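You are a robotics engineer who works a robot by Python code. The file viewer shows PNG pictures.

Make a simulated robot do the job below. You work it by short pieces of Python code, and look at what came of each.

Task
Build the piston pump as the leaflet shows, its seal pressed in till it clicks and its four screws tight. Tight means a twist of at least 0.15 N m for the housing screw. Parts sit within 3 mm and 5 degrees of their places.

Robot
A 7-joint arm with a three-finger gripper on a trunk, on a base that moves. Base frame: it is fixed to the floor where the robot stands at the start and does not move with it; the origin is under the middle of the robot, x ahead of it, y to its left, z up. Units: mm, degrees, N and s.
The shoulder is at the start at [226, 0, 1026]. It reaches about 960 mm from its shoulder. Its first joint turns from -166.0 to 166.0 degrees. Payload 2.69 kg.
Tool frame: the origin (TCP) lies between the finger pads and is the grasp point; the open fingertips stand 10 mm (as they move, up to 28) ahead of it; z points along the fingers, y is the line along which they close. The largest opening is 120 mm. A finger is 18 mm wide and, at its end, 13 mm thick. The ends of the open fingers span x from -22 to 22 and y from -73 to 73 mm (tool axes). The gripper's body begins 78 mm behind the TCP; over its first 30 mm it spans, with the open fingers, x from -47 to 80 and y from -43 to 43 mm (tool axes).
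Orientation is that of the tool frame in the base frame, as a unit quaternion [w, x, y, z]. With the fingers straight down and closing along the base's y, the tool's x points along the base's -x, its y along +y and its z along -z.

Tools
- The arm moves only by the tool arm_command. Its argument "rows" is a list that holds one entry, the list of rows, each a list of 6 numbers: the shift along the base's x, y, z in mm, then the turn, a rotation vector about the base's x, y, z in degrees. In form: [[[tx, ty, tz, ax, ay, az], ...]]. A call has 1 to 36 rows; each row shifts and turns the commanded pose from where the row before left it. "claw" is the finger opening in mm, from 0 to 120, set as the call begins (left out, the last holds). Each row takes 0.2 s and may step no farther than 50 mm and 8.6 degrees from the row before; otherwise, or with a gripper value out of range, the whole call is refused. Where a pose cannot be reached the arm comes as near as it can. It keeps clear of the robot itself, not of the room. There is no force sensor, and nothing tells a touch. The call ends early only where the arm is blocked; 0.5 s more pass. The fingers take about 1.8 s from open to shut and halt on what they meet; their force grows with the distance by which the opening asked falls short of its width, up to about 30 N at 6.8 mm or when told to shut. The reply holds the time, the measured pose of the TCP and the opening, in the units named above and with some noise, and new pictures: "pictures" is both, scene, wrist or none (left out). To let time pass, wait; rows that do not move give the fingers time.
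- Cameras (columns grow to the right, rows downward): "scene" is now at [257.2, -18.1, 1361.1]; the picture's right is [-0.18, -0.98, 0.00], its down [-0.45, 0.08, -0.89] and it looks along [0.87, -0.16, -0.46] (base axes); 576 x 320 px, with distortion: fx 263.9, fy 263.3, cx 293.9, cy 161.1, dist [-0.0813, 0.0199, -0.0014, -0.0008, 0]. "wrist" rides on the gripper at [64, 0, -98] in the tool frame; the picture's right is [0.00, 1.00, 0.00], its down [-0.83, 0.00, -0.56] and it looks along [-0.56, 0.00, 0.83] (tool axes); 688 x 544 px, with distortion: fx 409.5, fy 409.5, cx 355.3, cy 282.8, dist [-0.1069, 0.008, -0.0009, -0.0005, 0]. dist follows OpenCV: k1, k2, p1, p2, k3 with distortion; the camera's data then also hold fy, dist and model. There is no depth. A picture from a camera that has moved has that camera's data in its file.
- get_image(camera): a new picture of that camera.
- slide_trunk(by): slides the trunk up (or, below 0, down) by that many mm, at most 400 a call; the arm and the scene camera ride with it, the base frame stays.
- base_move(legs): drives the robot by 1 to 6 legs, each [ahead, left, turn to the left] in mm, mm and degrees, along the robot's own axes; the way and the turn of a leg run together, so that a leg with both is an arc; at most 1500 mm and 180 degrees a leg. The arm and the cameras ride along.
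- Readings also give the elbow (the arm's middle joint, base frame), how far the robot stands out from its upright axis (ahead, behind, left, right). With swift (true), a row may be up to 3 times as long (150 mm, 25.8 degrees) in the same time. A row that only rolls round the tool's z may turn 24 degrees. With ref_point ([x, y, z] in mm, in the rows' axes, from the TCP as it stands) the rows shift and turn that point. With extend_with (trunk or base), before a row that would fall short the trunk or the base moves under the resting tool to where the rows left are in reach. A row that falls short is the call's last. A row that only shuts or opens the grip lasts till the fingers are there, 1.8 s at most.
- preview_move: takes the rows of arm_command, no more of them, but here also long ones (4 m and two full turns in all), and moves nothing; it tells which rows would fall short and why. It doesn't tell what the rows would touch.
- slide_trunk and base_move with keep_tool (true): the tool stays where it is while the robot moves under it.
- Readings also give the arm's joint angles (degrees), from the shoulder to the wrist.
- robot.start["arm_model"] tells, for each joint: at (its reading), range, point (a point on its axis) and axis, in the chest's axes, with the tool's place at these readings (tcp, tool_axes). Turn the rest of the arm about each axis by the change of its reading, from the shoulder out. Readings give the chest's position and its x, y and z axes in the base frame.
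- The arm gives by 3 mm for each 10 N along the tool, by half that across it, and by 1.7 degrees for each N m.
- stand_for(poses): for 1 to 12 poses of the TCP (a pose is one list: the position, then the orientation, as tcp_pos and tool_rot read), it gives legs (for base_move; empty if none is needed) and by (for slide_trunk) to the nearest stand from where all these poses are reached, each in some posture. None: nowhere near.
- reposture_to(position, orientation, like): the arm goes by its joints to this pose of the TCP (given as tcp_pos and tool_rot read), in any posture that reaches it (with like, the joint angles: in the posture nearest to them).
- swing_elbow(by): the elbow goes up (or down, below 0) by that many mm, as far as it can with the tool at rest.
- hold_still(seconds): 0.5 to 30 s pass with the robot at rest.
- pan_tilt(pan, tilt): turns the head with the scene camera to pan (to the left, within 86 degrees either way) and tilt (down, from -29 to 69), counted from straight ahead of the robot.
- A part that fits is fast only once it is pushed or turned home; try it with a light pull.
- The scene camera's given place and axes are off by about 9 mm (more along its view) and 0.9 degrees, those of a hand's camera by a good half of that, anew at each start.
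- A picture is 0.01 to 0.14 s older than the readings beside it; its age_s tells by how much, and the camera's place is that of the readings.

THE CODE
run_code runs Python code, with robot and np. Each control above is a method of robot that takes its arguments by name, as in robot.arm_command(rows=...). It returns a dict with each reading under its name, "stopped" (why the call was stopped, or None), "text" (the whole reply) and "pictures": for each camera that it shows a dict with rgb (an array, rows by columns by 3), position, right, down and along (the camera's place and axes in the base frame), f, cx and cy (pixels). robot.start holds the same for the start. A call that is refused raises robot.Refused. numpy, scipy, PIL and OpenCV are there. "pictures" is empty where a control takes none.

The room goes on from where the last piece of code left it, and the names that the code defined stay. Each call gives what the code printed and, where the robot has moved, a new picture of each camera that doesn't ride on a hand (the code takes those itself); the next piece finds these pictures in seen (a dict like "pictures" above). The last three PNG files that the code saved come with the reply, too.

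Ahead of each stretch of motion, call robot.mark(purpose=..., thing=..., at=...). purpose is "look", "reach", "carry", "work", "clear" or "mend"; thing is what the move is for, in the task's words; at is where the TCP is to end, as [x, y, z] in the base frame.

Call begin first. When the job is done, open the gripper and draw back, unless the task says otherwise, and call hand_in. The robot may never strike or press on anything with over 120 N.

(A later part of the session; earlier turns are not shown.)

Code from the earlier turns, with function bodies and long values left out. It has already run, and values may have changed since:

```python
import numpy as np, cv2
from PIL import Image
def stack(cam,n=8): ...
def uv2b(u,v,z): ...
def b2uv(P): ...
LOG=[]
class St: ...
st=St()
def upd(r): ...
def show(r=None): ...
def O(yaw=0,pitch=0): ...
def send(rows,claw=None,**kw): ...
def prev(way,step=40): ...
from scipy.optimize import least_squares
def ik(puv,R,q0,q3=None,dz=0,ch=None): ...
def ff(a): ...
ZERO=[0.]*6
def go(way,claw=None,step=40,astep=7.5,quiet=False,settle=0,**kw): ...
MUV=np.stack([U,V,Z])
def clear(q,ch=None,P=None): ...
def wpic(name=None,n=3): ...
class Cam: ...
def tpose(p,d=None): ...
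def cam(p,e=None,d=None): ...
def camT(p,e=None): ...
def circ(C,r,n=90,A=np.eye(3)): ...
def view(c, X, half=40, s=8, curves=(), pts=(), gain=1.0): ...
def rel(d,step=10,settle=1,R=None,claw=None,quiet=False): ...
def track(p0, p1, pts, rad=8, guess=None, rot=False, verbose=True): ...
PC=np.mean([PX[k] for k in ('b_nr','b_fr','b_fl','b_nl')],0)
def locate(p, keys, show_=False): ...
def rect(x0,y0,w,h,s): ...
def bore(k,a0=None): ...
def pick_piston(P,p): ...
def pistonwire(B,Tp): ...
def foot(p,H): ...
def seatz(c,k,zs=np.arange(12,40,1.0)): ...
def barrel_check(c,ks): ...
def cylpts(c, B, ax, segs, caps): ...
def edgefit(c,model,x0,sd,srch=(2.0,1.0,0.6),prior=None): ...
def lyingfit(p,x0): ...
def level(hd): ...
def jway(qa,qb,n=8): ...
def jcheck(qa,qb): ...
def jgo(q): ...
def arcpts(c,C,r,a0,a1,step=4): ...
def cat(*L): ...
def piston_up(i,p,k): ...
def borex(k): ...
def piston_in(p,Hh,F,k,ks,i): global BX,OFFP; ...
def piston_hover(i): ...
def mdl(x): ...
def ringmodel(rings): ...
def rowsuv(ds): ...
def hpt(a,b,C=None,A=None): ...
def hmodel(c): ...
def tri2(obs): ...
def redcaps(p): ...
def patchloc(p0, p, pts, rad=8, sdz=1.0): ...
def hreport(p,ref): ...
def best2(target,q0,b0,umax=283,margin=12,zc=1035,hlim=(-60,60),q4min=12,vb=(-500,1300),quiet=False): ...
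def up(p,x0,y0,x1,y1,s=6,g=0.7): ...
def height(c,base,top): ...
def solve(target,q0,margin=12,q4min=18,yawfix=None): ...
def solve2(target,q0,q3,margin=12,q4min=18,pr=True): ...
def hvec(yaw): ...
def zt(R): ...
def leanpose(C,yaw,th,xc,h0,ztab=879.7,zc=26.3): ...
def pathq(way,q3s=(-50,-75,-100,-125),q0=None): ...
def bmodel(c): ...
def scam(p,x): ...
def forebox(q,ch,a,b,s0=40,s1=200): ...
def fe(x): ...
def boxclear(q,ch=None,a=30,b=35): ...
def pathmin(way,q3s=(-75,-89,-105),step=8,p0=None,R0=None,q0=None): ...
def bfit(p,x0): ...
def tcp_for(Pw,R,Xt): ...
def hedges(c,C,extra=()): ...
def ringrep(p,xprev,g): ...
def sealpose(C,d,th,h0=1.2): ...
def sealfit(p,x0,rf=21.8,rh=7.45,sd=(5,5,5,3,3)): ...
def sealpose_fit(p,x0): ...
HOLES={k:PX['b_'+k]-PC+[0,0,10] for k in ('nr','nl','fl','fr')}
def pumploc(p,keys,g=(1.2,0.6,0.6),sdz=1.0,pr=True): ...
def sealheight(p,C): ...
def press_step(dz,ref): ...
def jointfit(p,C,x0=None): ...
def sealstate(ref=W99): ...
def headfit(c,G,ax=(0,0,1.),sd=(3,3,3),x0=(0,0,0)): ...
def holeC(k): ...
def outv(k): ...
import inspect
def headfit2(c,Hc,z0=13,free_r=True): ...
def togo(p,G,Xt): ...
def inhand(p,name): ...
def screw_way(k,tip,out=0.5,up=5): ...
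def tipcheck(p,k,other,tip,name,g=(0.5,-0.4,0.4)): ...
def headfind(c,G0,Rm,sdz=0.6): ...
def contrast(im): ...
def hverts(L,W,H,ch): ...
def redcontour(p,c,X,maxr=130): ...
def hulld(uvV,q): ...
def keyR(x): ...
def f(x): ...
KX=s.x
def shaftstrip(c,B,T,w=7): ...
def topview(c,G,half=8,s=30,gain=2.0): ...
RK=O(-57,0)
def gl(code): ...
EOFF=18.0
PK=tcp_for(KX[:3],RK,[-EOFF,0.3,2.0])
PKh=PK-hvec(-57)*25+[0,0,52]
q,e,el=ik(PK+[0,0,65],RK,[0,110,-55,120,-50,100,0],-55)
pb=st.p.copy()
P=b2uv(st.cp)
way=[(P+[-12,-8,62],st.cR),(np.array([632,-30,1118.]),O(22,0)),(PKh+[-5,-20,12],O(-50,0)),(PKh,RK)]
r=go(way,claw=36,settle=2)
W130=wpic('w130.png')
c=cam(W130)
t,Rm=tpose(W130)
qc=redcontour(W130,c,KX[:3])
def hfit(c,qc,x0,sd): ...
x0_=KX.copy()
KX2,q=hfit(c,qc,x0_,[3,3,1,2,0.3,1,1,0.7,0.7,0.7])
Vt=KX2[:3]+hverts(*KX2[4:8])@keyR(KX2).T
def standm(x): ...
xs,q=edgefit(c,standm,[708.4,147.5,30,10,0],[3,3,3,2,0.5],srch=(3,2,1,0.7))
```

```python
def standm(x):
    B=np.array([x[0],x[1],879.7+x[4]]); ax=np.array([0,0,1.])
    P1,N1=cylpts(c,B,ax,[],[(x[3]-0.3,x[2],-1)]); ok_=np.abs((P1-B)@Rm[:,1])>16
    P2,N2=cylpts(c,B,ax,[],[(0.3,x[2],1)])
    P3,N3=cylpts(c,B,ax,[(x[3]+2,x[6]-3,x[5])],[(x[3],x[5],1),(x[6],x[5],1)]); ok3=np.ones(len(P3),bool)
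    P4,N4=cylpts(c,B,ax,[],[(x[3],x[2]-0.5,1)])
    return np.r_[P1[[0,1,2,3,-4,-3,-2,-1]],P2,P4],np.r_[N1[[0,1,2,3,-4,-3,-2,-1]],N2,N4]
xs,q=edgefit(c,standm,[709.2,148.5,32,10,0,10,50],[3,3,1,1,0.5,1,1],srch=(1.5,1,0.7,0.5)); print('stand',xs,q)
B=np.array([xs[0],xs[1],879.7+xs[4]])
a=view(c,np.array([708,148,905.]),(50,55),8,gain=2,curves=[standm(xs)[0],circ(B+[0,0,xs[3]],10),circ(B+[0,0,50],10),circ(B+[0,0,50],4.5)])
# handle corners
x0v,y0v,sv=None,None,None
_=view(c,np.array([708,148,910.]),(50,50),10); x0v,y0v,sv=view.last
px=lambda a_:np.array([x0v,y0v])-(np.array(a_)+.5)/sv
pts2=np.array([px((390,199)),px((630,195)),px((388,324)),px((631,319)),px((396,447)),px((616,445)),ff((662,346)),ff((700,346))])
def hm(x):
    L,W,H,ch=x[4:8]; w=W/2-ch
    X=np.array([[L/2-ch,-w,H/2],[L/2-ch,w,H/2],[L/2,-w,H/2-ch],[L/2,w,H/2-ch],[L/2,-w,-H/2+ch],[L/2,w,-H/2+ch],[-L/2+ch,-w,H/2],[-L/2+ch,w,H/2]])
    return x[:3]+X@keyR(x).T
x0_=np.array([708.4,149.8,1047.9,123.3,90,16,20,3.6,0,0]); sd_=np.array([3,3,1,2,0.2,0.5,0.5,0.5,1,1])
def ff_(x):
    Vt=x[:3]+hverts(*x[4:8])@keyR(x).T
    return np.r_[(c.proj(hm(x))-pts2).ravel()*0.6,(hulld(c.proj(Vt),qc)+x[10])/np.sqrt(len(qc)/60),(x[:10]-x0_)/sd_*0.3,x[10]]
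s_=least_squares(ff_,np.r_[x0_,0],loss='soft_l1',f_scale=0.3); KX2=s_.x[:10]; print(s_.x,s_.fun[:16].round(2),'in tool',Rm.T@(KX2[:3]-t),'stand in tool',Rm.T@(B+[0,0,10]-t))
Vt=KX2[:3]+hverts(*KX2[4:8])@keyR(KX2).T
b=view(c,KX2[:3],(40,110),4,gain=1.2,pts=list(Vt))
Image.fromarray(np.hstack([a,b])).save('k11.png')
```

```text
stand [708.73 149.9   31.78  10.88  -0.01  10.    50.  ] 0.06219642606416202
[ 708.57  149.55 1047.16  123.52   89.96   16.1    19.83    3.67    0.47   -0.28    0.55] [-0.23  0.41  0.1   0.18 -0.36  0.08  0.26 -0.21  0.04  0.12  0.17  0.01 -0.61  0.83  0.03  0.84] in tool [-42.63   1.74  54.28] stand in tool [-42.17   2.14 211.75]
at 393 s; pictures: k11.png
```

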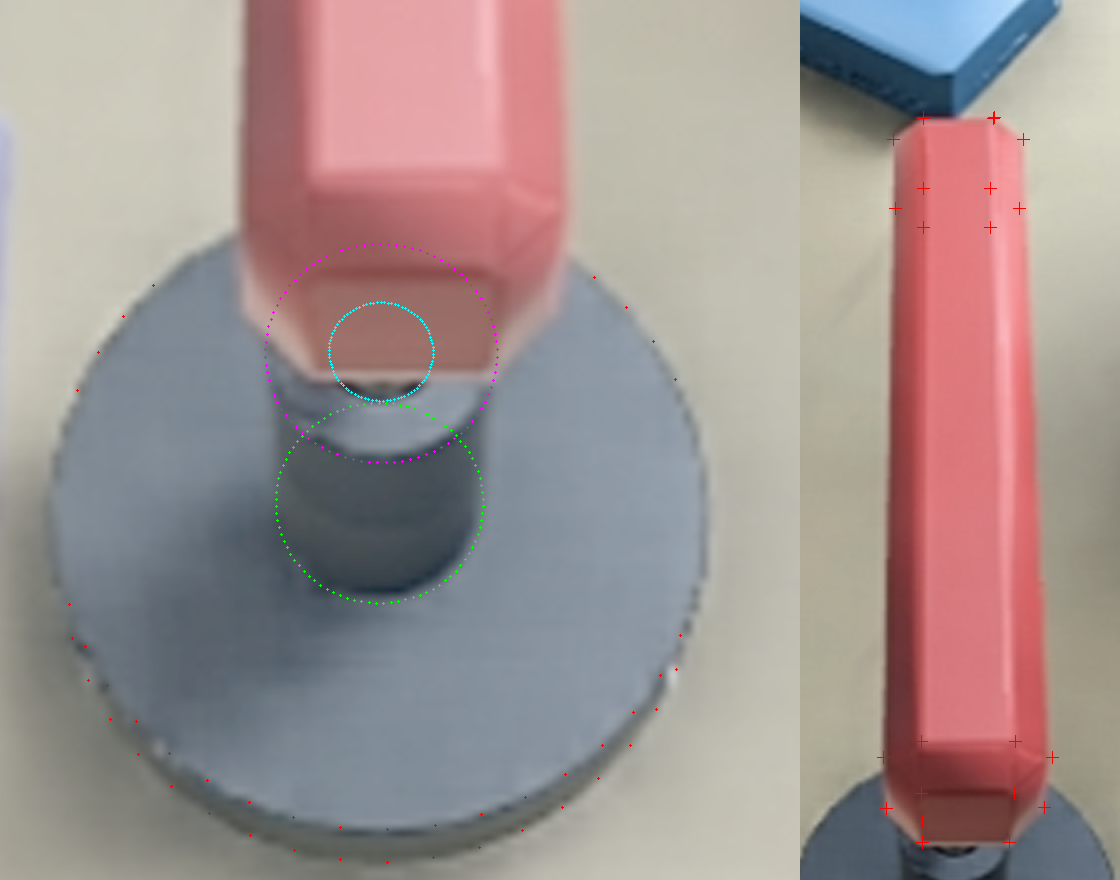

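```python
KS=B.copy()
RK=O(-56.5,0)
PK=tcp_for(np.array([708.6,149.7,1047.5]),RK,[-18.5,0.3,2.0]); print(PK)
r=go([(PK-hvec(-56.5)*3+[0,0,22],RK),(PK,RK)],step=25,settle=2)
W131=wpic('w131.png')
c=cam(W131); t,Rm=tpose(W131)
qc=redcontour(W131,c,KX2[:3]+[0,0,10])
xk,q=hfit(c,qc,np.r_[KX2[:4],90,15.7,19.6,3.6,0,0],[3,3,1,2,0.2,0.3,0.3,0.3,0.2,0.2]); print(xk,q,'in tool',Rm.T@(xk[:3]-t))
xs,q=edgefit(c,standm,[708.7,149.9,31.8,10.9,0,10,50],[3,3,.1,.1,0.5,1,1],srch=(1.5,1,0.7,0.5)); print('stand',xs,q,'in tool',Rm.T@(np.r_[xs[:2],890]-t))
```

```text
[ 698.14  164.96 1049.5 ]
t 394.1 tcp uv [ 697.29  164.73 1048.9 ] yaw-TH,pitch,roll [-56.45   0.04  -0.11] w 35.9 q [-9.9, 114.5, -73.0, 97.3, -62.9, 102.3, -10.1] elbow [ 808. -166. 1192.] trunk [-612.0, 1.0] stopped None
   err to cmd [-0.85 -0.23 -0.6 ] [-0.11  0.04  0.05]
[ 708.97  150.18 1048.08  123.42   90.01   15.49   20.04    4.22    1.47   -0.1 ] 0.2783514179943154 in tool [-18.34   1.67   0.95]
stand [709.16 149.72  31.81  10.9    0.03  10.    50.  ] 0.09778813123636448 in tool [-18.73   1.69 159.03]
at 394 s; pictures: scene, w131.png
```

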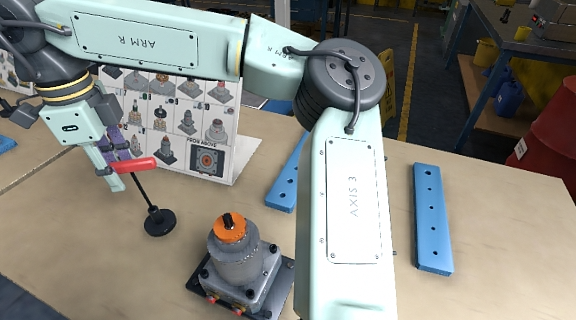

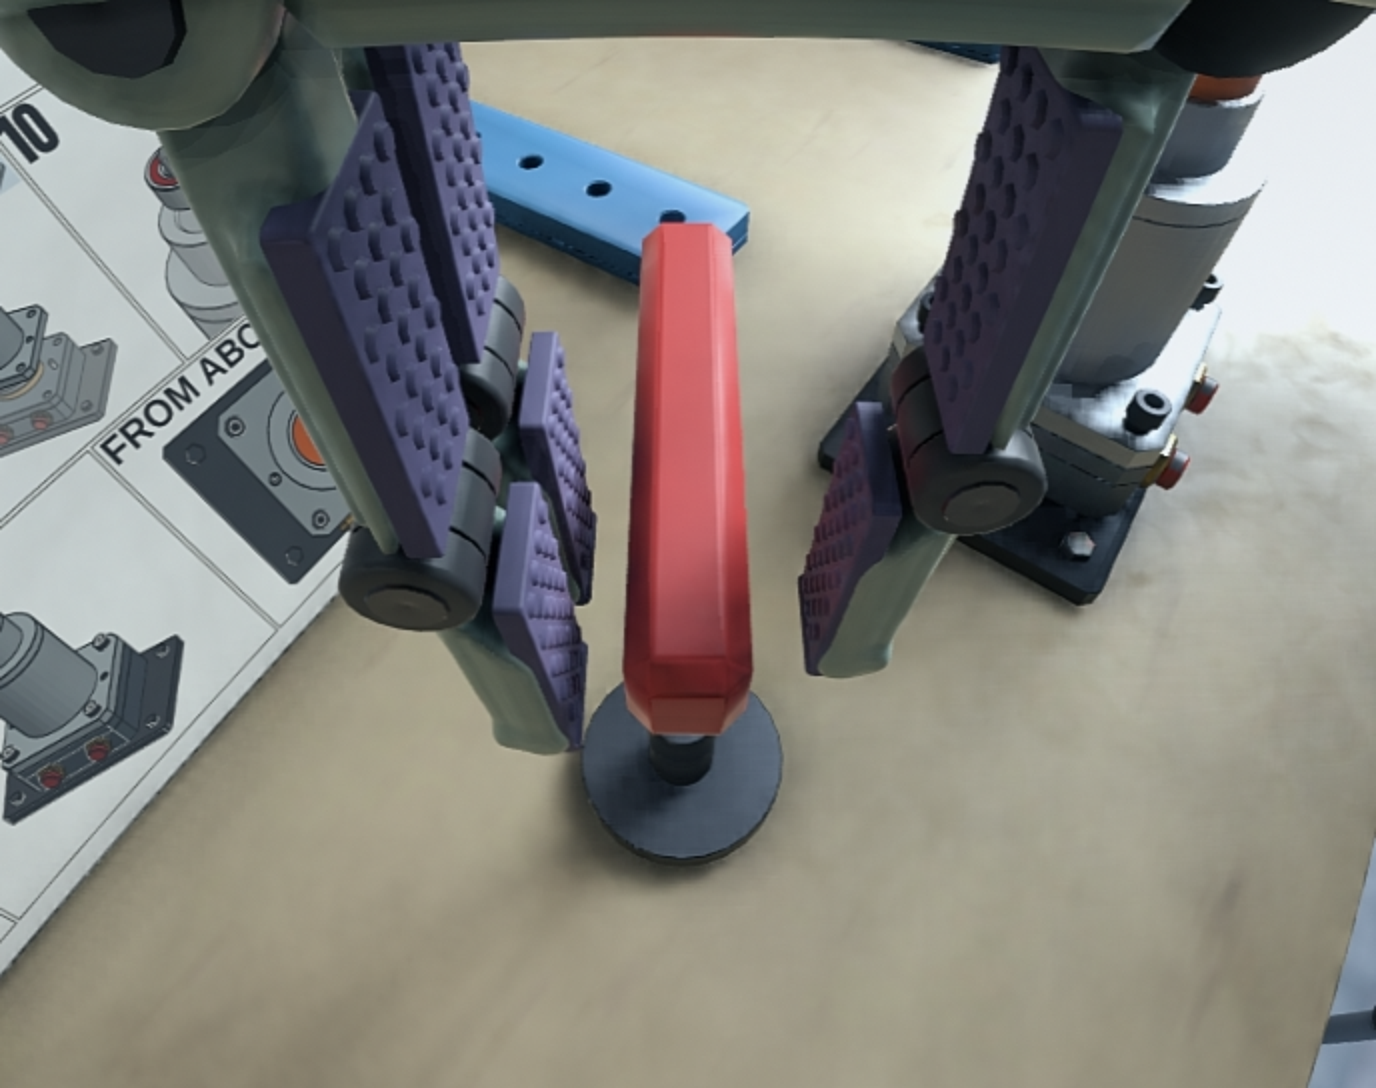

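```python
dy=Rm@np.array([0,1.1,0])
r=send([list(map(float,np.r_[uv2b(*dy),0,0,0])),ZERO],claw=8); show()
W132=wpic()
c=cam(W132); t,Rm=tpose(W132)
xs,q=edgefit(c,standm,[708.7,149.9,31.8,10.9,0,10,50],[3,3,.1,.1,0.5,1,1],srch=(1.5,1,0.7,0.5)); print('stand',xs,q,'in tool',Rm.T@(np.r_[xs[:2],890]-t))
Image.fromarray(W132['rgb'][::-1,::-1][80:480,190:500]).resize((930,1200),Image.BICUBIC).save('k12.png')
```

```text
t 394.8 tcp uv [ 697.94  164.92 1049.7 ] yaw-TH,pitch,roll [-56.45   0.04  -0.11] w 15.6 q [-10.0, 114.5, -73.1, 97.1, -62.9, 102.3, -10.2] elbow [ 808. -166. 1192.] trunk [-612.0, 1.0] stopped None
stand [709.08 149.25  31.82  10.91   0.06  10.    50.  ] 0.09913857952745889 in tool [-18.66   0.74 159.6 ]
at 395 s; pictures: scene, k12.png
```

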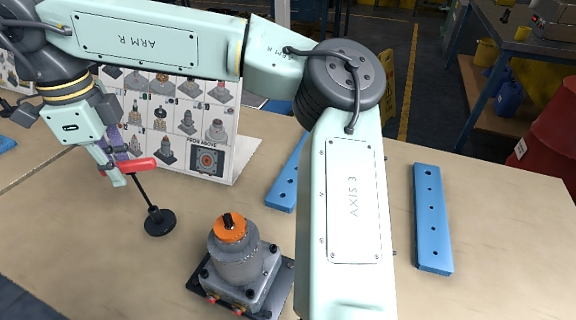

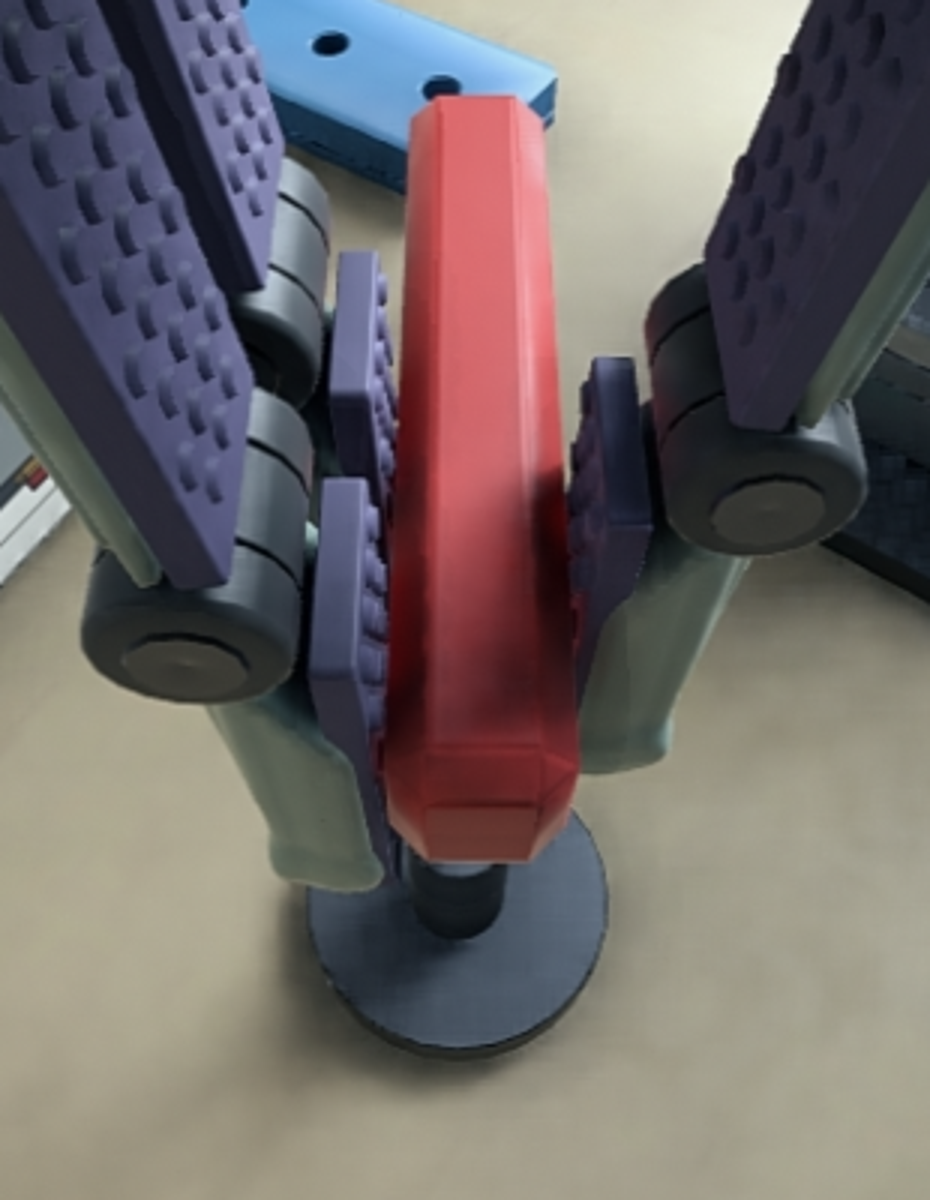

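```python
KGRASP=(b2uv(st.cp).copy(),st.cR)
robot.mark(purpose='carry',thing='hex key',at=list(map(float,uv2b(*(holeC('nl')+[0,0,172])))))
r=rel([0,0,62],step=16,settle=1)
W133=wpic('w133.png',5)
cT=camT(W133)
Image.fromarray(view(cT,np.array([-18.5,0,160]),(40,45),12,gain=2.0)).save('k13.png')
S15=stack('scene',6); Image.fromarray(up(S15,60,120,220,260,7,0.8)).save('k14.png')
c=cam(W133); t,Rm=tpose(W133)
xs,q=edgefit(c,standm,[708.7,149.9,31.8,10.9,0,10,50],[3,3,.1,.1,0.5,1,1],srch=(1.5,1,0.7,0.5)); print('stand',xs,q)
```

```text
t 396.0 tcp uv [ 698.04  166.02 1111.2 ] yaw-TH,pitch,roll [-56.45   0.04  -0.11] w 15.6 q [-11.9, 119.0, -69.9, 89.3, -59.6, 107.9, -12.6] elbow [ 790. -157. 1222.] trunk [-612.0, 1.0] stopped None
   err to cmd [-1.02  0.45 -0.3 ] [-0.11  0.04  0.05]
stand [709.29 149.34  31.81  10.9    0.02  10.    50.  ] 0.09242666996147261
at 396 s; pictures: scene, w133.png, k13.png, k14.png
```

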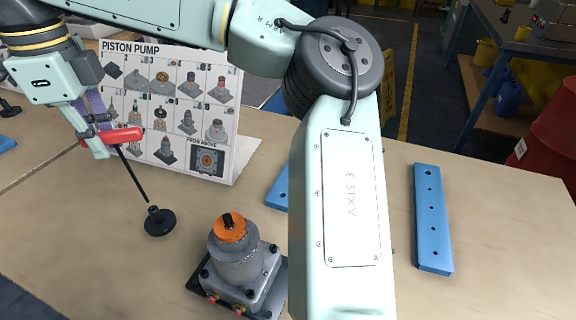

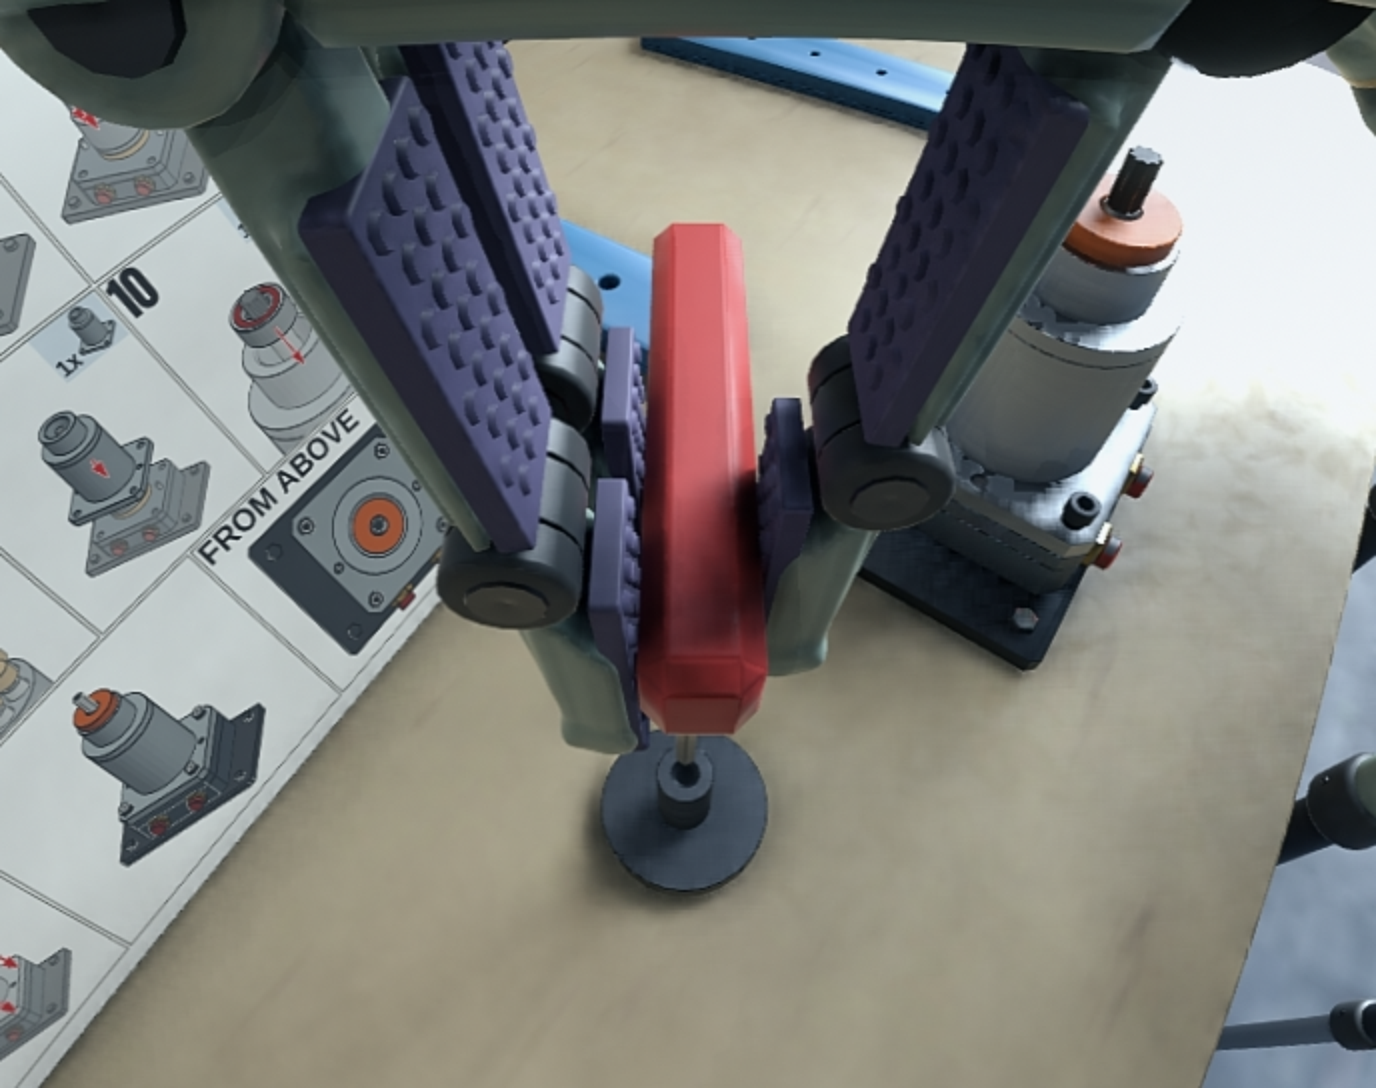

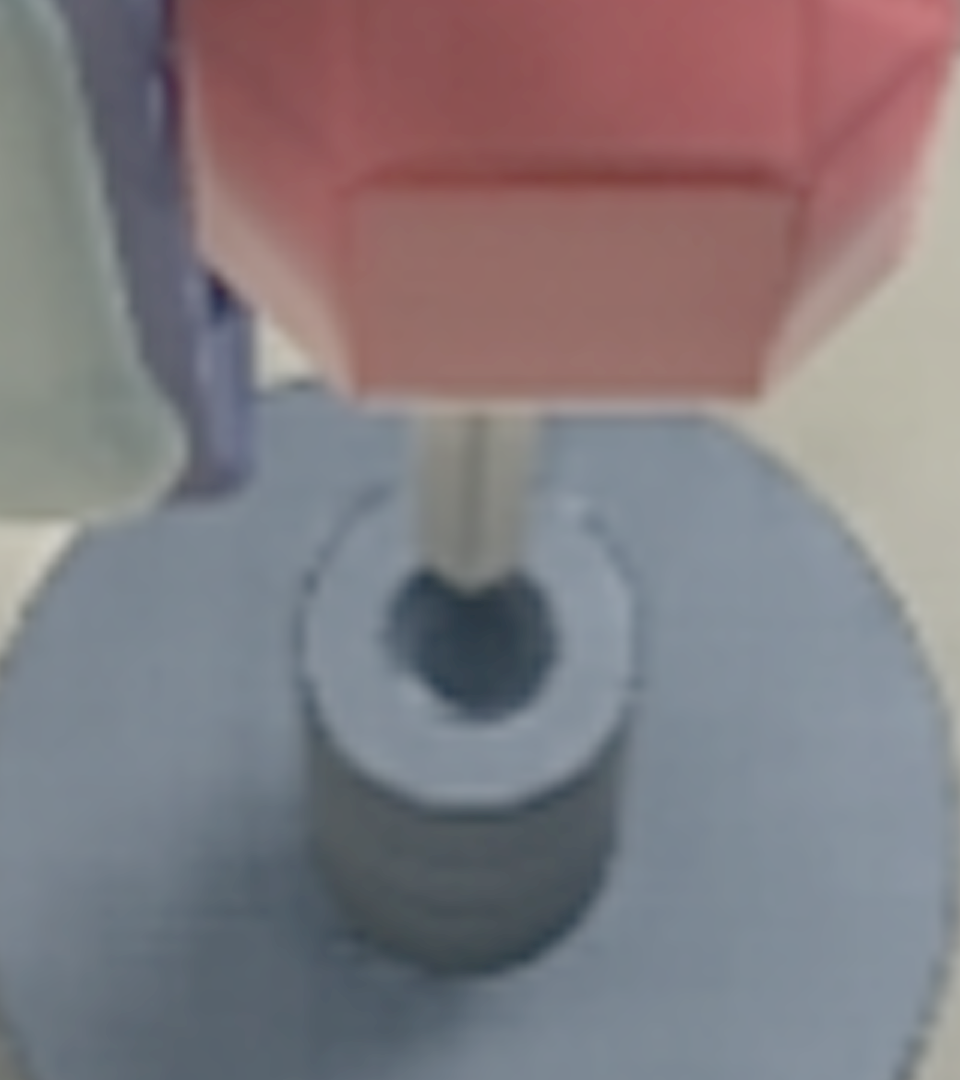

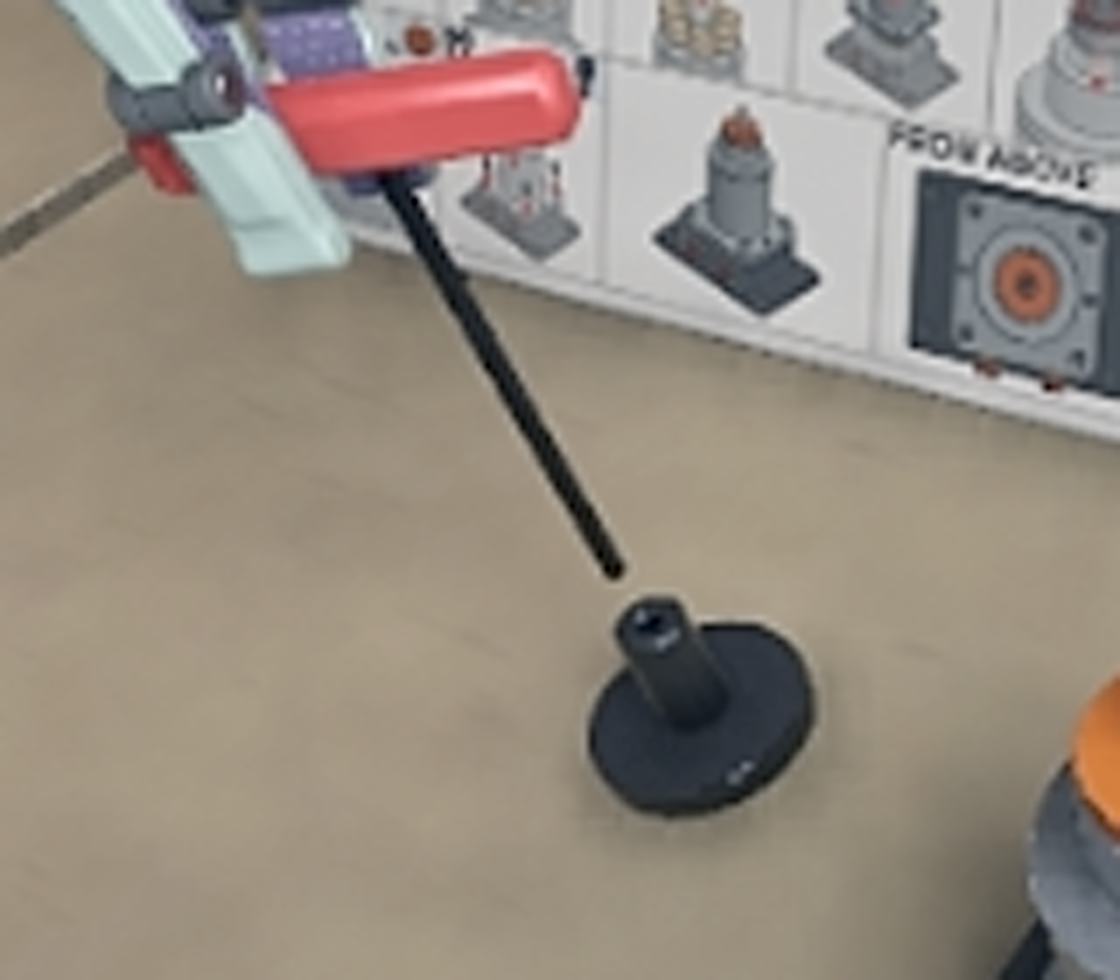

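```python
def tubem(x):
    B_=np.array([x[0],x[1],879.7]); ax=np.array([0,0,1.])
    P1,N1=cylpts(cc_,B_,ax,[(22,x[3]-3,x[2])],[(x[3]-0.3,x[2]-0.2,1),(x[3]-0.3,x[2]-0.2,-1)])
    P2,N2=cylpts(cc_,B_,ax,[],[(0.3,31.8,1)])
    return np.r_[P1,P2],np.r_[N1,N2]
for i in (9,14,112):
    cc_=cam(LOG[i]); xt,q=edgefit(cc_,tubem,[708.6,148.5,9.7,50],[3,3,1,3],srch=(2.5,1.5,1,0.7)); print(i,xt,q)
cT=camT(W133)
_=view(cT,np.array([-18.5,0,160]),(40,45),12); x0v,y0v,sv=view.last
px=lambda a_:np.array([x0v,y0v])-(np.array(a_)+.5)/sv
for zt in (155,159.6,164):
    print(zt,'near corner',cT.on(px((473,595)),zt),'L',cT.on(px((421,560)),zt),'R',cT.on(px((524,560)),zt))
cs=cam(S15) if 'tp' in S15 else None
print(cs, S15.keys()); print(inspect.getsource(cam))
```

```text
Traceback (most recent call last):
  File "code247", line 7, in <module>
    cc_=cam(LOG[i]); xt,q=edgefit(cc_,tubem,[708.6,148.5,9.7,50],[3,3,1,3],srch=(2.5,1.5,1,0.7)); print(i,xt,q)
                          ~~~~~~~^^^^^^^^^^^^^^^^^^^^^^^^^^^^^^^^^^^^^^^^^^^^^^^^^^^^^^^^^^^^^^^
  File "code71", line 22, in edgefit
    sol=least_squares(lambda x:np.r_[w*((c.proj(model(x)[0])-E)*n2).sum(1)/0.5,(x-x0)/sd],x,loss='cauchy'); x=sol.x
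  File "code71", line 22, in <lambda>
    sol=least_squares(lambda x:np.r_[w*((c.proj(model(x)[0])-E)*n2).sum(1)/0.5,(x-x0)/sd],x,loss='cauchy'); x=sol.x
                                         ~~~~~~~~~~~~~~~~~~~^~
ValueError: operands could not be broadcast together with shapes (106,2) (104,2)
at 396 s; pictures: none, as the robot has not moved
```

```python
def tubem(x):
    B_=np.array([x[0],x[1],879.7]); ax=np.array([0,0,1.])
    P1,N1=cylpts(cc_,B_,ax,[(22,44,x[2])],[(x[3]-0.3,x[2]-0.2,1),(x[3]-0.3,x[2]-0.2,-1)])
    P2,N2=cylpts(cc_,B_,ax,[],[(0.3,31.8,1)])
    return np.r_[P1,P2],np.r_[N1,N2]
ims=[]
for i in (9,14,112):
    cc_=cam(LOG[i]); xt,q=edgefit(cc_,tubem,[708.6,148.5,9.7,50],[3,3,1,3],srch=(2.5,1.5,1,0.7)); print(i,xt,q); ims.append(view(cc_,np.array([708,148,905.]),(45,55),6,gain=1.6,curves=[tubem(xt)[0]]))
Image.fromarray(np.hstack(ims)).save('k15.png')
cT=camT(W133)
_=view(cT,np.array([-18.5,0,160]),(40,45),12); x0v,y0v,sv=view.last
px=lambda a_:np.array([x0v,y0v])-(np.array(a_)+.5)/sv
for zt in (155,159.6,164):
    print(zt,'near corner',cT.on(px((473,595)),zt),'L',cT.on(px((421,560)),zt),'R',cT.on(px((524,560)),zt))
print(S15.keys())
```

```text
9 [708.66 149.47   9.65  51.78] 0.1562809811369404
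14 [708.58 149.62   9.71  51.61] 0.15308314745228957
112 [709.75 149.5   10.    50.91] 0.09274717127860418
155 near corner [-14.2    0.42 155.  ] L [-16.03   3.12 155.  ] R [-16.06  -2.23 155.  ]
159.6 near corner [-15.6    0.38 159.6 ] L [-17.47   3.12 159.6 ] R [-17.5   -2.32 159.6 ]
164 near corner [-16.94   0.33 164.  ] L [-18.84   3.12 164.  ] R [-18.88  -2.42 164.  ]
dict_keys(['position', 'right', 'down', 'along', 'f', 'cx', 'cy', 'fy', 'dist', 'model', 'age_s', 'rgb'])
at 396 s; pictures: k15.png
```

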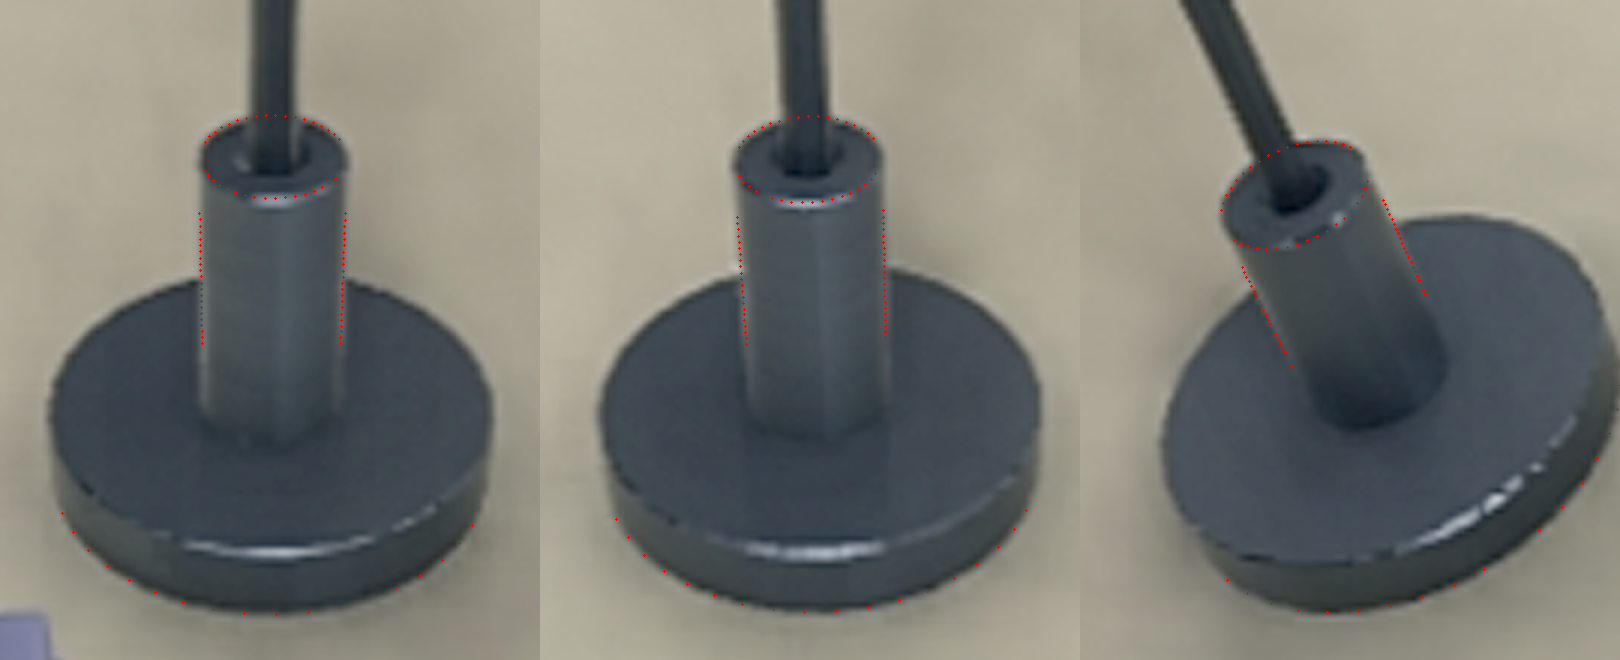

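```python
def scam(p,off=np.zeros(3)):
    Rr=np.array([p['right'],p['down'],p['along']]).T; Uu,_,Vt_=np.linalg.svd(Rr)
    return Cam(p,MUV@np.array(p['position'])+off,MUV@(Uu@Vt_))
cs=scam(S15)
Ttop=np.array([709.1,149.5,931.5])
pxs=lambda a_:np.array([60,120])+(np.array(a_)+.5)/7-.5
print(cs.proj(Ttop),pxs((651,624)))
# shift the camera so that the stand fits
def sm(x):
    B_=np.array([709.1,149.5,879.7])+x; ax=np.array([0,0,1.])
    P1,N1=cylpts(cs,B_,ax,[],[(51.5,9.6,-1)]); P2,N2=cylpts(cs,B_,ax,[],[(0.3,31.8,1)]);P3,N3=cylpts(cs,B_,ax,[],[(11.7,31.8,-1)])
    return np.r_[P1,P2,P3[[0,1,2,3,4,5,-3,-2,-1]]],np.r_[N1,N2,N3[[0,1,2,3,4,5,-3,-2,-1]]]
g0=cs.on(pxs((651,624)),931.5)-Ttop
xo,q=edgefit(cs,sm,g0,[10,10,3],srch=(4,3,2)); print(g0,xo,q)
t,Rm=tpose(W133)
cur=[sm(xo)[0]]
for zt in (152,158,164):
    cur.append(circ(t+Rm@[-18.5,0.4,zt]+xo,3.0,24))
Image.fromarray(view(cs,Ttop+xo+[0,0,5],(25,30),18,gain=1.6,curves=cur)[::-1,::-1]).save('k16.png')
```

```text
[159.16 207.15] [152.57 208.71]
[-8.32  9.63  0.  ] [-6.63 13.79 -3.27] 0.07096969039483696
at 396 s; pictures: k16.png
```

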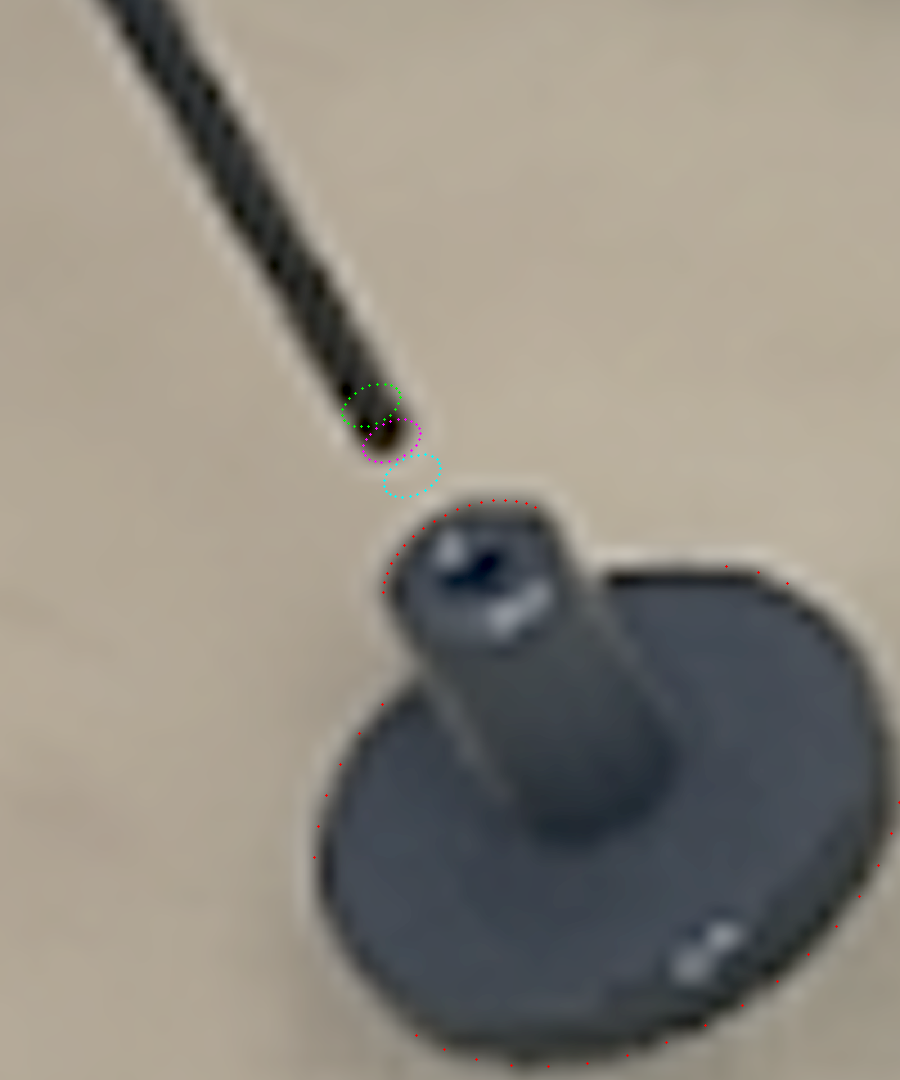

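```python
KT=np.array([-18.4,0.4,157.9]); st.kyaw=-56.5
def ktip(): return b2uv(st.cp)+MUV@st.cR.apply(KT)
def krows(wp,step=30,astep=8.0,ease=True):
    A=[np.r_[ktip(),st.kyaw]]+[np.r_[a,y] for a,y in wp]
    L=[max(np.linalg.norm((A[i+1]-A[i])[:3])/step,abs((A[i+1]-A[i])[3])/astep,1e-6) for i in range(len(wp))]
    S_=np.r_[0,np.cumsum(L)]; T=S_[-1]
    if ease and T>1.2: n=int(np.ceil(T+1)); wg=np.ones(n); wg[0]=0.6; wg[-1]=0.4
    else: n=max(int(np.ceil(T-1e-9)),1); wg=np.ones(n)
    rows=[]; pp=st.cp.copy(); Rp=st.cR
    for x in np.cumsum(wg)/wg.sum()*T:
        a=np.array([np.interp(x,S_,[b[j] for b in A]) for j in range(4)]); R=O(a[3],0); p=uv2b(*tcp_for(a[:3],R,KT))
        rows.append([float(v) for v in np.r_[p-pp,np.degrees((R*Rp.inv()).as_rotvec())]]); pp=p; Rp=R
    return rows
def kgo(wp,step=30,astep=8.0,settle=0,ease=True,quiet=False,**kw):
    rows=krows(wp,step,astep,ease); r=send(rows+[ZERO]*settle,**kw); st.kyaw=wp[-1][1]
    if not quiet: print('t',r['t'],'tip cmd',ktip(),'yaw',st.kyaw,'w',r['grip_width'],'q7',st.q[6],'err',b2uv(st.p-st.cp),np.degrees((st.R*st.cR.inv()).as_rotvec()),r['stopped'])
    return r
SP={k:np.r_[PC[:2]+[0.9,-0.3]+HOLES[k][:2],944.6] for k in HOLES}; print(SP)
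T0=ktip(); Th=SP['nl']+[0,0,7.5]
wp=[(T0+[-6,-14,8],-45),(Th+[0,14,8],75),(Th,89.5)]
rows=krows(wp); print(len(rows),robot.preview_move(rows=[rows])['text'])
robot.mark(purpose='carry',thing='hex key',at=list(map(float,uv2b(*tcp_for(Th,O(89.5),KT)))))
r=kgo(wp,settle=2)
W134=wpic('w134.png',5)
Image.fromarray(view(camT(W134),KT,(40,40),12,gain=1.8)).save('k17.png')
```

```text
{'nr': array([ 630.32, -108.87,  944.6 ]), 'nl': array([632.53, -26.99, 944.6 ]), 'fl': array([714.42, -29.24, 944.6 ]), 'fr': array([ 712.19, -111.1 ,  944.6 ])}
20 every row is in reach
t 400.5 tip cmd [632.53 -26.99 952.1 ] yaw 89.5 w 15.6 q7 -139.0 err [-0.94 -0.31  0.4 ] [ 0.24  0.1  -0.24] None
at 401 s; pictures: scene, w134.png, k17.png
```

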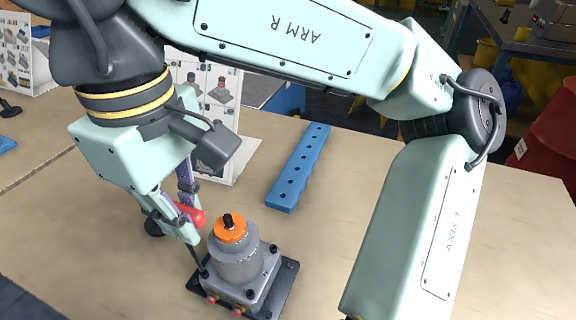

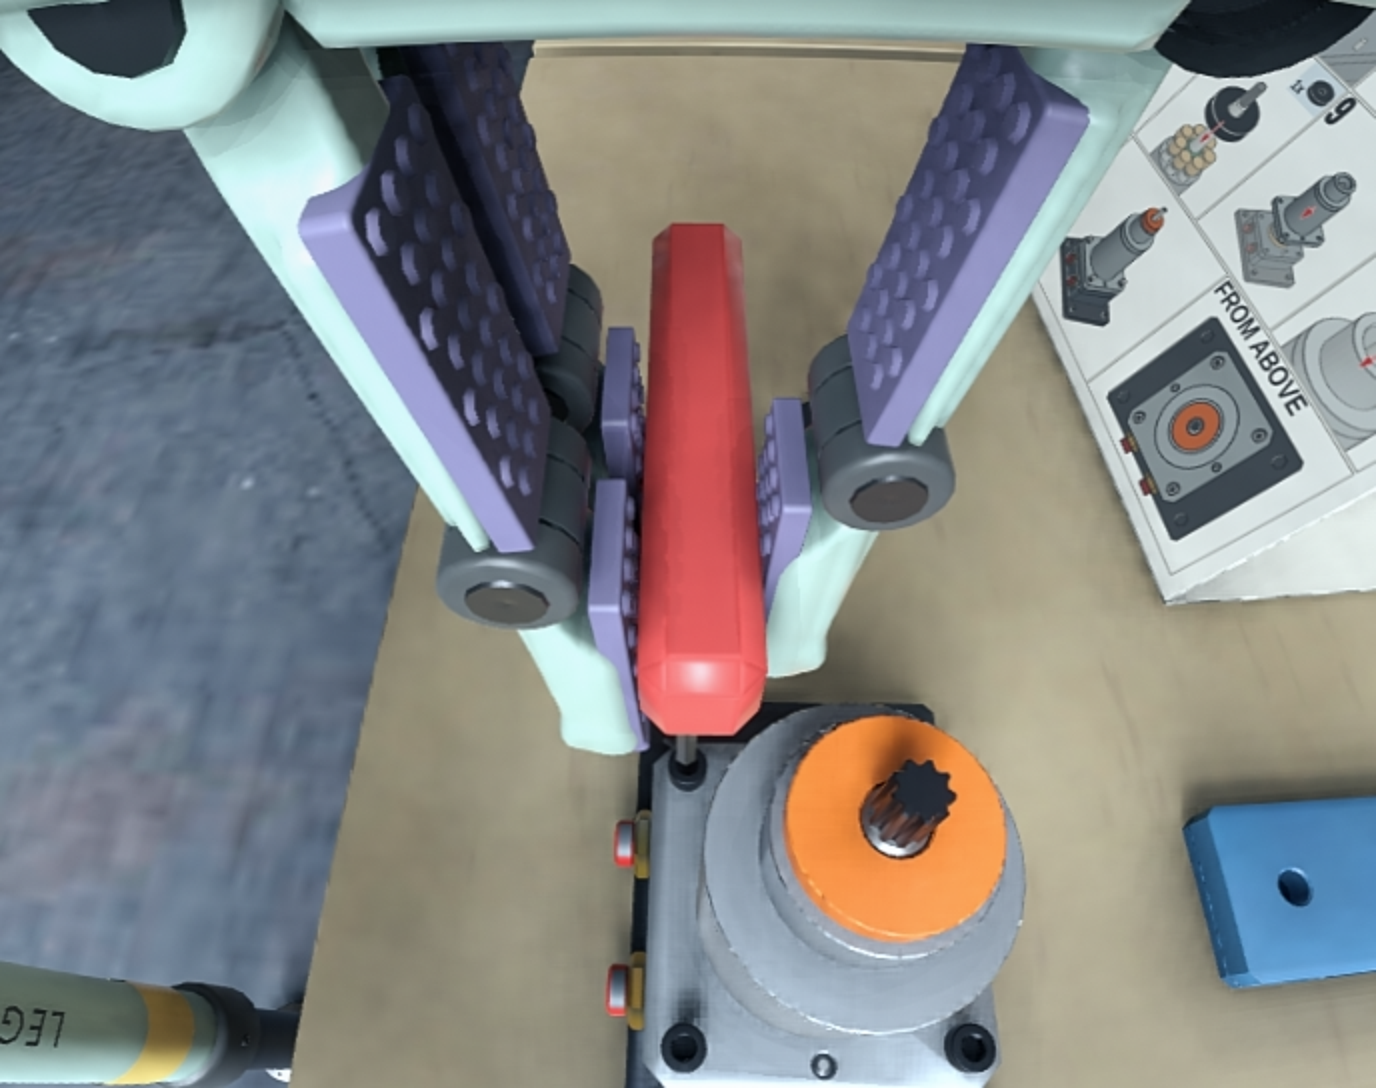

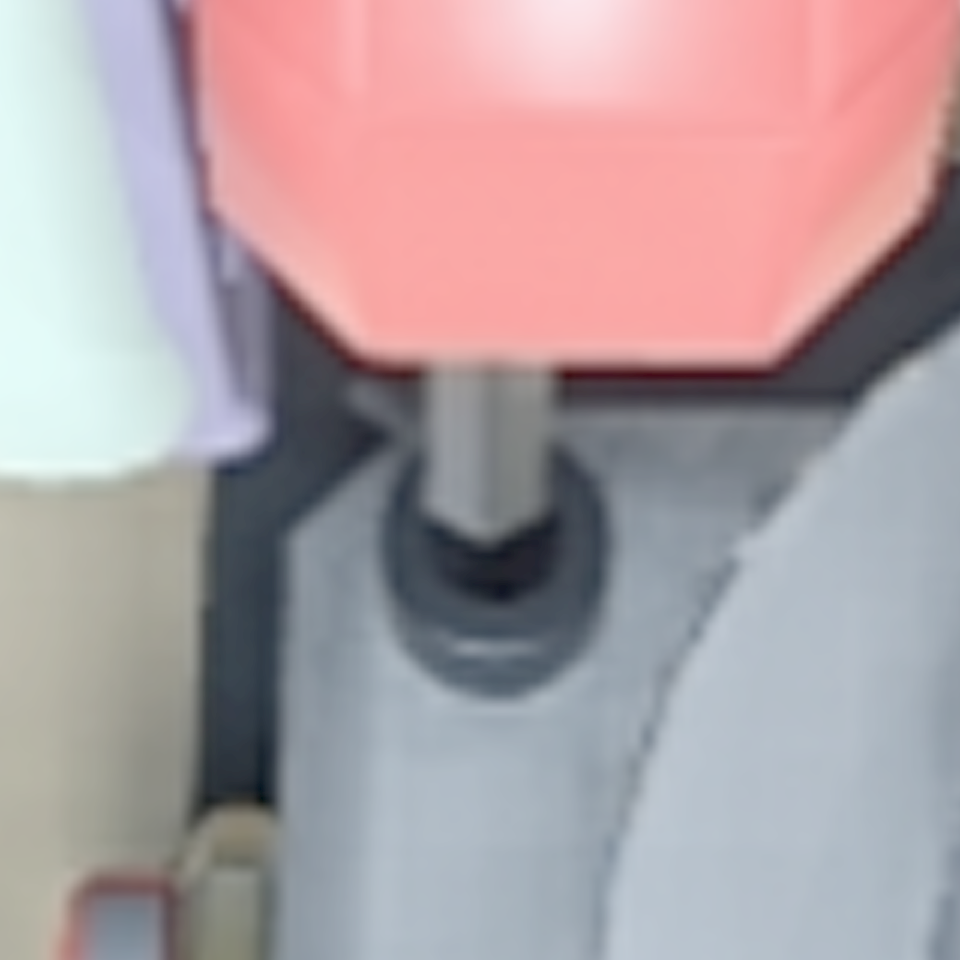

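```python
def tipmodel(x,zt):
    Rr=3.25; C_=np.array([x[0],x[1],zt]); P=[];N=[]
    cn=[C_+Rr*np.array([np.cos(a),np.sin(a),0]) for a in np.radians([-60,0,60])]
    for a,b,n in ((cn[0],cn[1],-30),(cn[1],cn[2],30)):
        for s_ in np.linspace(0.2,0.85,6): P.append(a+(b-a)*(s_ if n<0 else 1-s_)); N.append([np.cos(np.radians(n)),np.sin(np.radians(n)),0])
    for sg,cc in ((-1,cn[0]),(1,cn[2])):
        for h in np.arange(1,12,2.): P.append(cc-[0,0,h]); N.append([0,sg,0])
    return np.array(P),np.array(N,float)
def headm(c,G,rim=True):
    ax=np.array([0,0,1.])
    P1,N1=cylpts(c,G-ax*8,ax,[(1,7.5,6.4)],[(0.3,6.35,1)])
    P2,N2=cylpts(c,G,ax,[],[(-0.3,6.35,-1)]); keep=[0,1,2,3,14,15,16,17]
    P3,N3=cylpts(c,G,ax,[],[(0,3.7,1)])
    P=[P1,P2[keep]]+([P3[2:-2]] if rim else []); N=[N1,N2[keep]]+([N3[2:-2]] if rim else [])
    return np.concatenate(P),np.concatenate(N)
def kmeas(p,G0,name=None,tip=True,pr=True):
    cT=camT(p); c=cam(p); t,Rm=tpose(p)
    if tip: xt,qt=edgefit(cT,lambda x:tipmodel(x,KT[2]),KT[:2],[1,1],srch=(1.2,0.9,0.7))
    else: xt,qt=KT[:2],0
    xh,qh=edgefit(c,lambda x:headm(c,G0+[x[0],x[1],0]),[0,0],[3,3],srch=(1.8,1.2,0.8,0.7))
    G=G0+[xh[0],xh[1],0]; Tt=np.r_[xt,KT[2]]; Tw=t+Rm@Tt
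    if pr: print('tip in tool',xt,round(qt,2),'head',G,round(qh,2),'head-tip',G-Tw)
    if name:
        a=view(c,Tw,(22,26),14,gain=1.8); b=view(c,Tw,(22,26),14,gain=1.8,curves=[headm(c,G)[0],t+tipmodel(xt,KT[2])[0]@Rm.T])
        Image.fromarray(np.hstack([a,b])).save(name)
    return G-Tw,Tt,G
d,Tt,G=kmeas(W134,SP['nl'],'k18.png')
```

```text
tip in tool [-18.34   0.43] 0.12 head [632.12 -27.37 944.6 ] 0.17 head-tip [ 0.67 -0.32 -7.77]
at 401 s; pictures: k18.png
```

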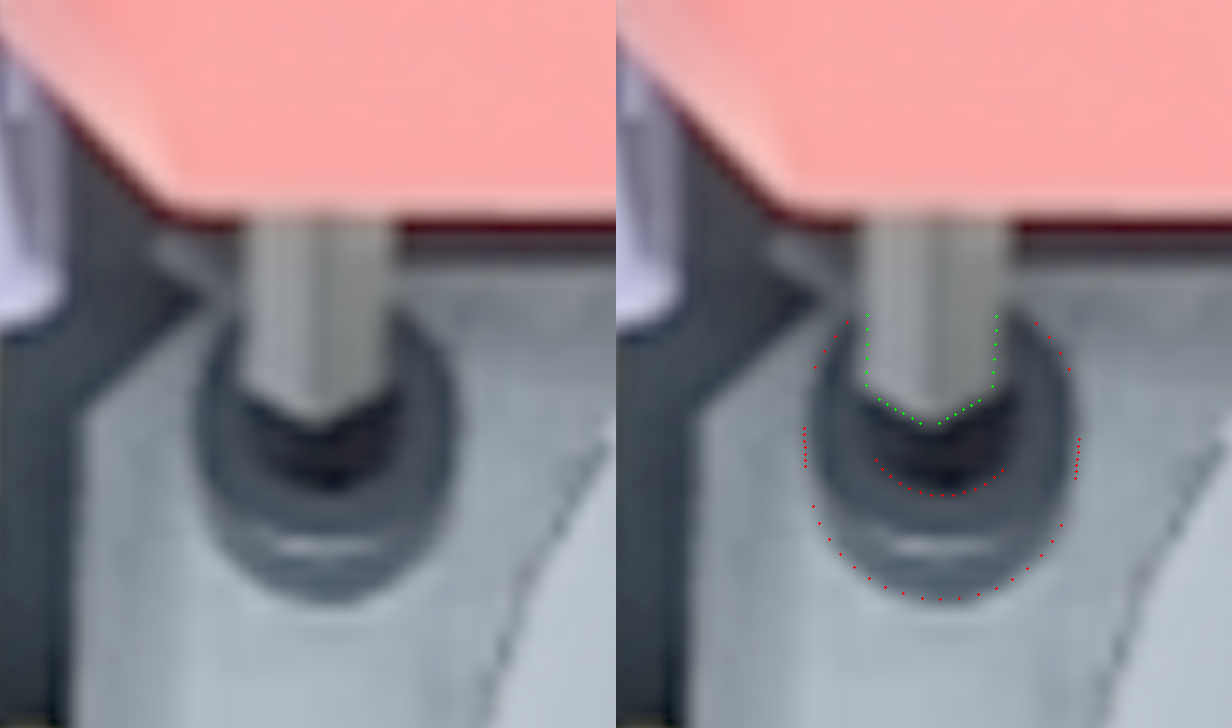

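```python
robot.mark(purpose='work',thing='housing screw',at=list(map(float,uv2b(*tcp_for(SP['nl']-[0,0,5],O(89.5),KT)))))
r=kgo([(ktip()+[0.6,-0.3,-6.0],89.5)],step=6,settle=2)
W135=wpic(None,5)
d,Tt,G=kmeas(W135,SP['nl'],'k19.png')
Cs=np.r_[PC[:2]+[0.6,-0.4],1042.0]
def tpts(p,k=None):
    c=cam(p); cand=[SP[j] for j in SP if j!=k]+[Cs+22*np.array([np.cos(a),np.sin(a),0]) for a in np.radians(np.arange(0,360,45))]
    return [X for X in cand if visible(c,X)]
def visible(c,X):
    uv=c.proj(X); f2=(np.array([687,543])-uv)*2
    if not(30<f2[0]<1346 and 30<f2[1]<1065): return False
    if f2[1]<770 and 420<f2[0]<970: return False
    if f2[1]<560 and 150<f2[0]<1200: return False
    if X[2]<1000:
        for s_ in np.linspace(0.02,0.6,30):
            Y=X+(c.t-X)*s_; rr=np.linalg.norm((Y-Cs)[:2])
            if (Y[2]<1008 and rr<45) or (Y[2]<1043 and rr<31) or (Y[2]<1062 and rr<13): return False
    return True
pts_=tpts(W134,'nl'); print(len(pts_)); x=track(W134,W135,pts_,rad=7,rot=False)
```

```text
t 401.4 tip cmd [633.13 -27.29 946.1 ] yaw 89.5 w 15.6 q7 -138.8 err [-0.23 -0.05  0.4 ] [ 0.32  0.03 -0.24] None
tip in tool [-18.35   0.33] 0.1 head [633.12 -27.01 944.6 ] 0.22 head-tip [ 0.4   0.17 -1.95]
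7
cmd shift [ 0.6 -0.3 -6. ] true minus cmd [-0.48 -0.01  0.15] rms 0.4
at 401 s; pictures: scene, k19.png
```

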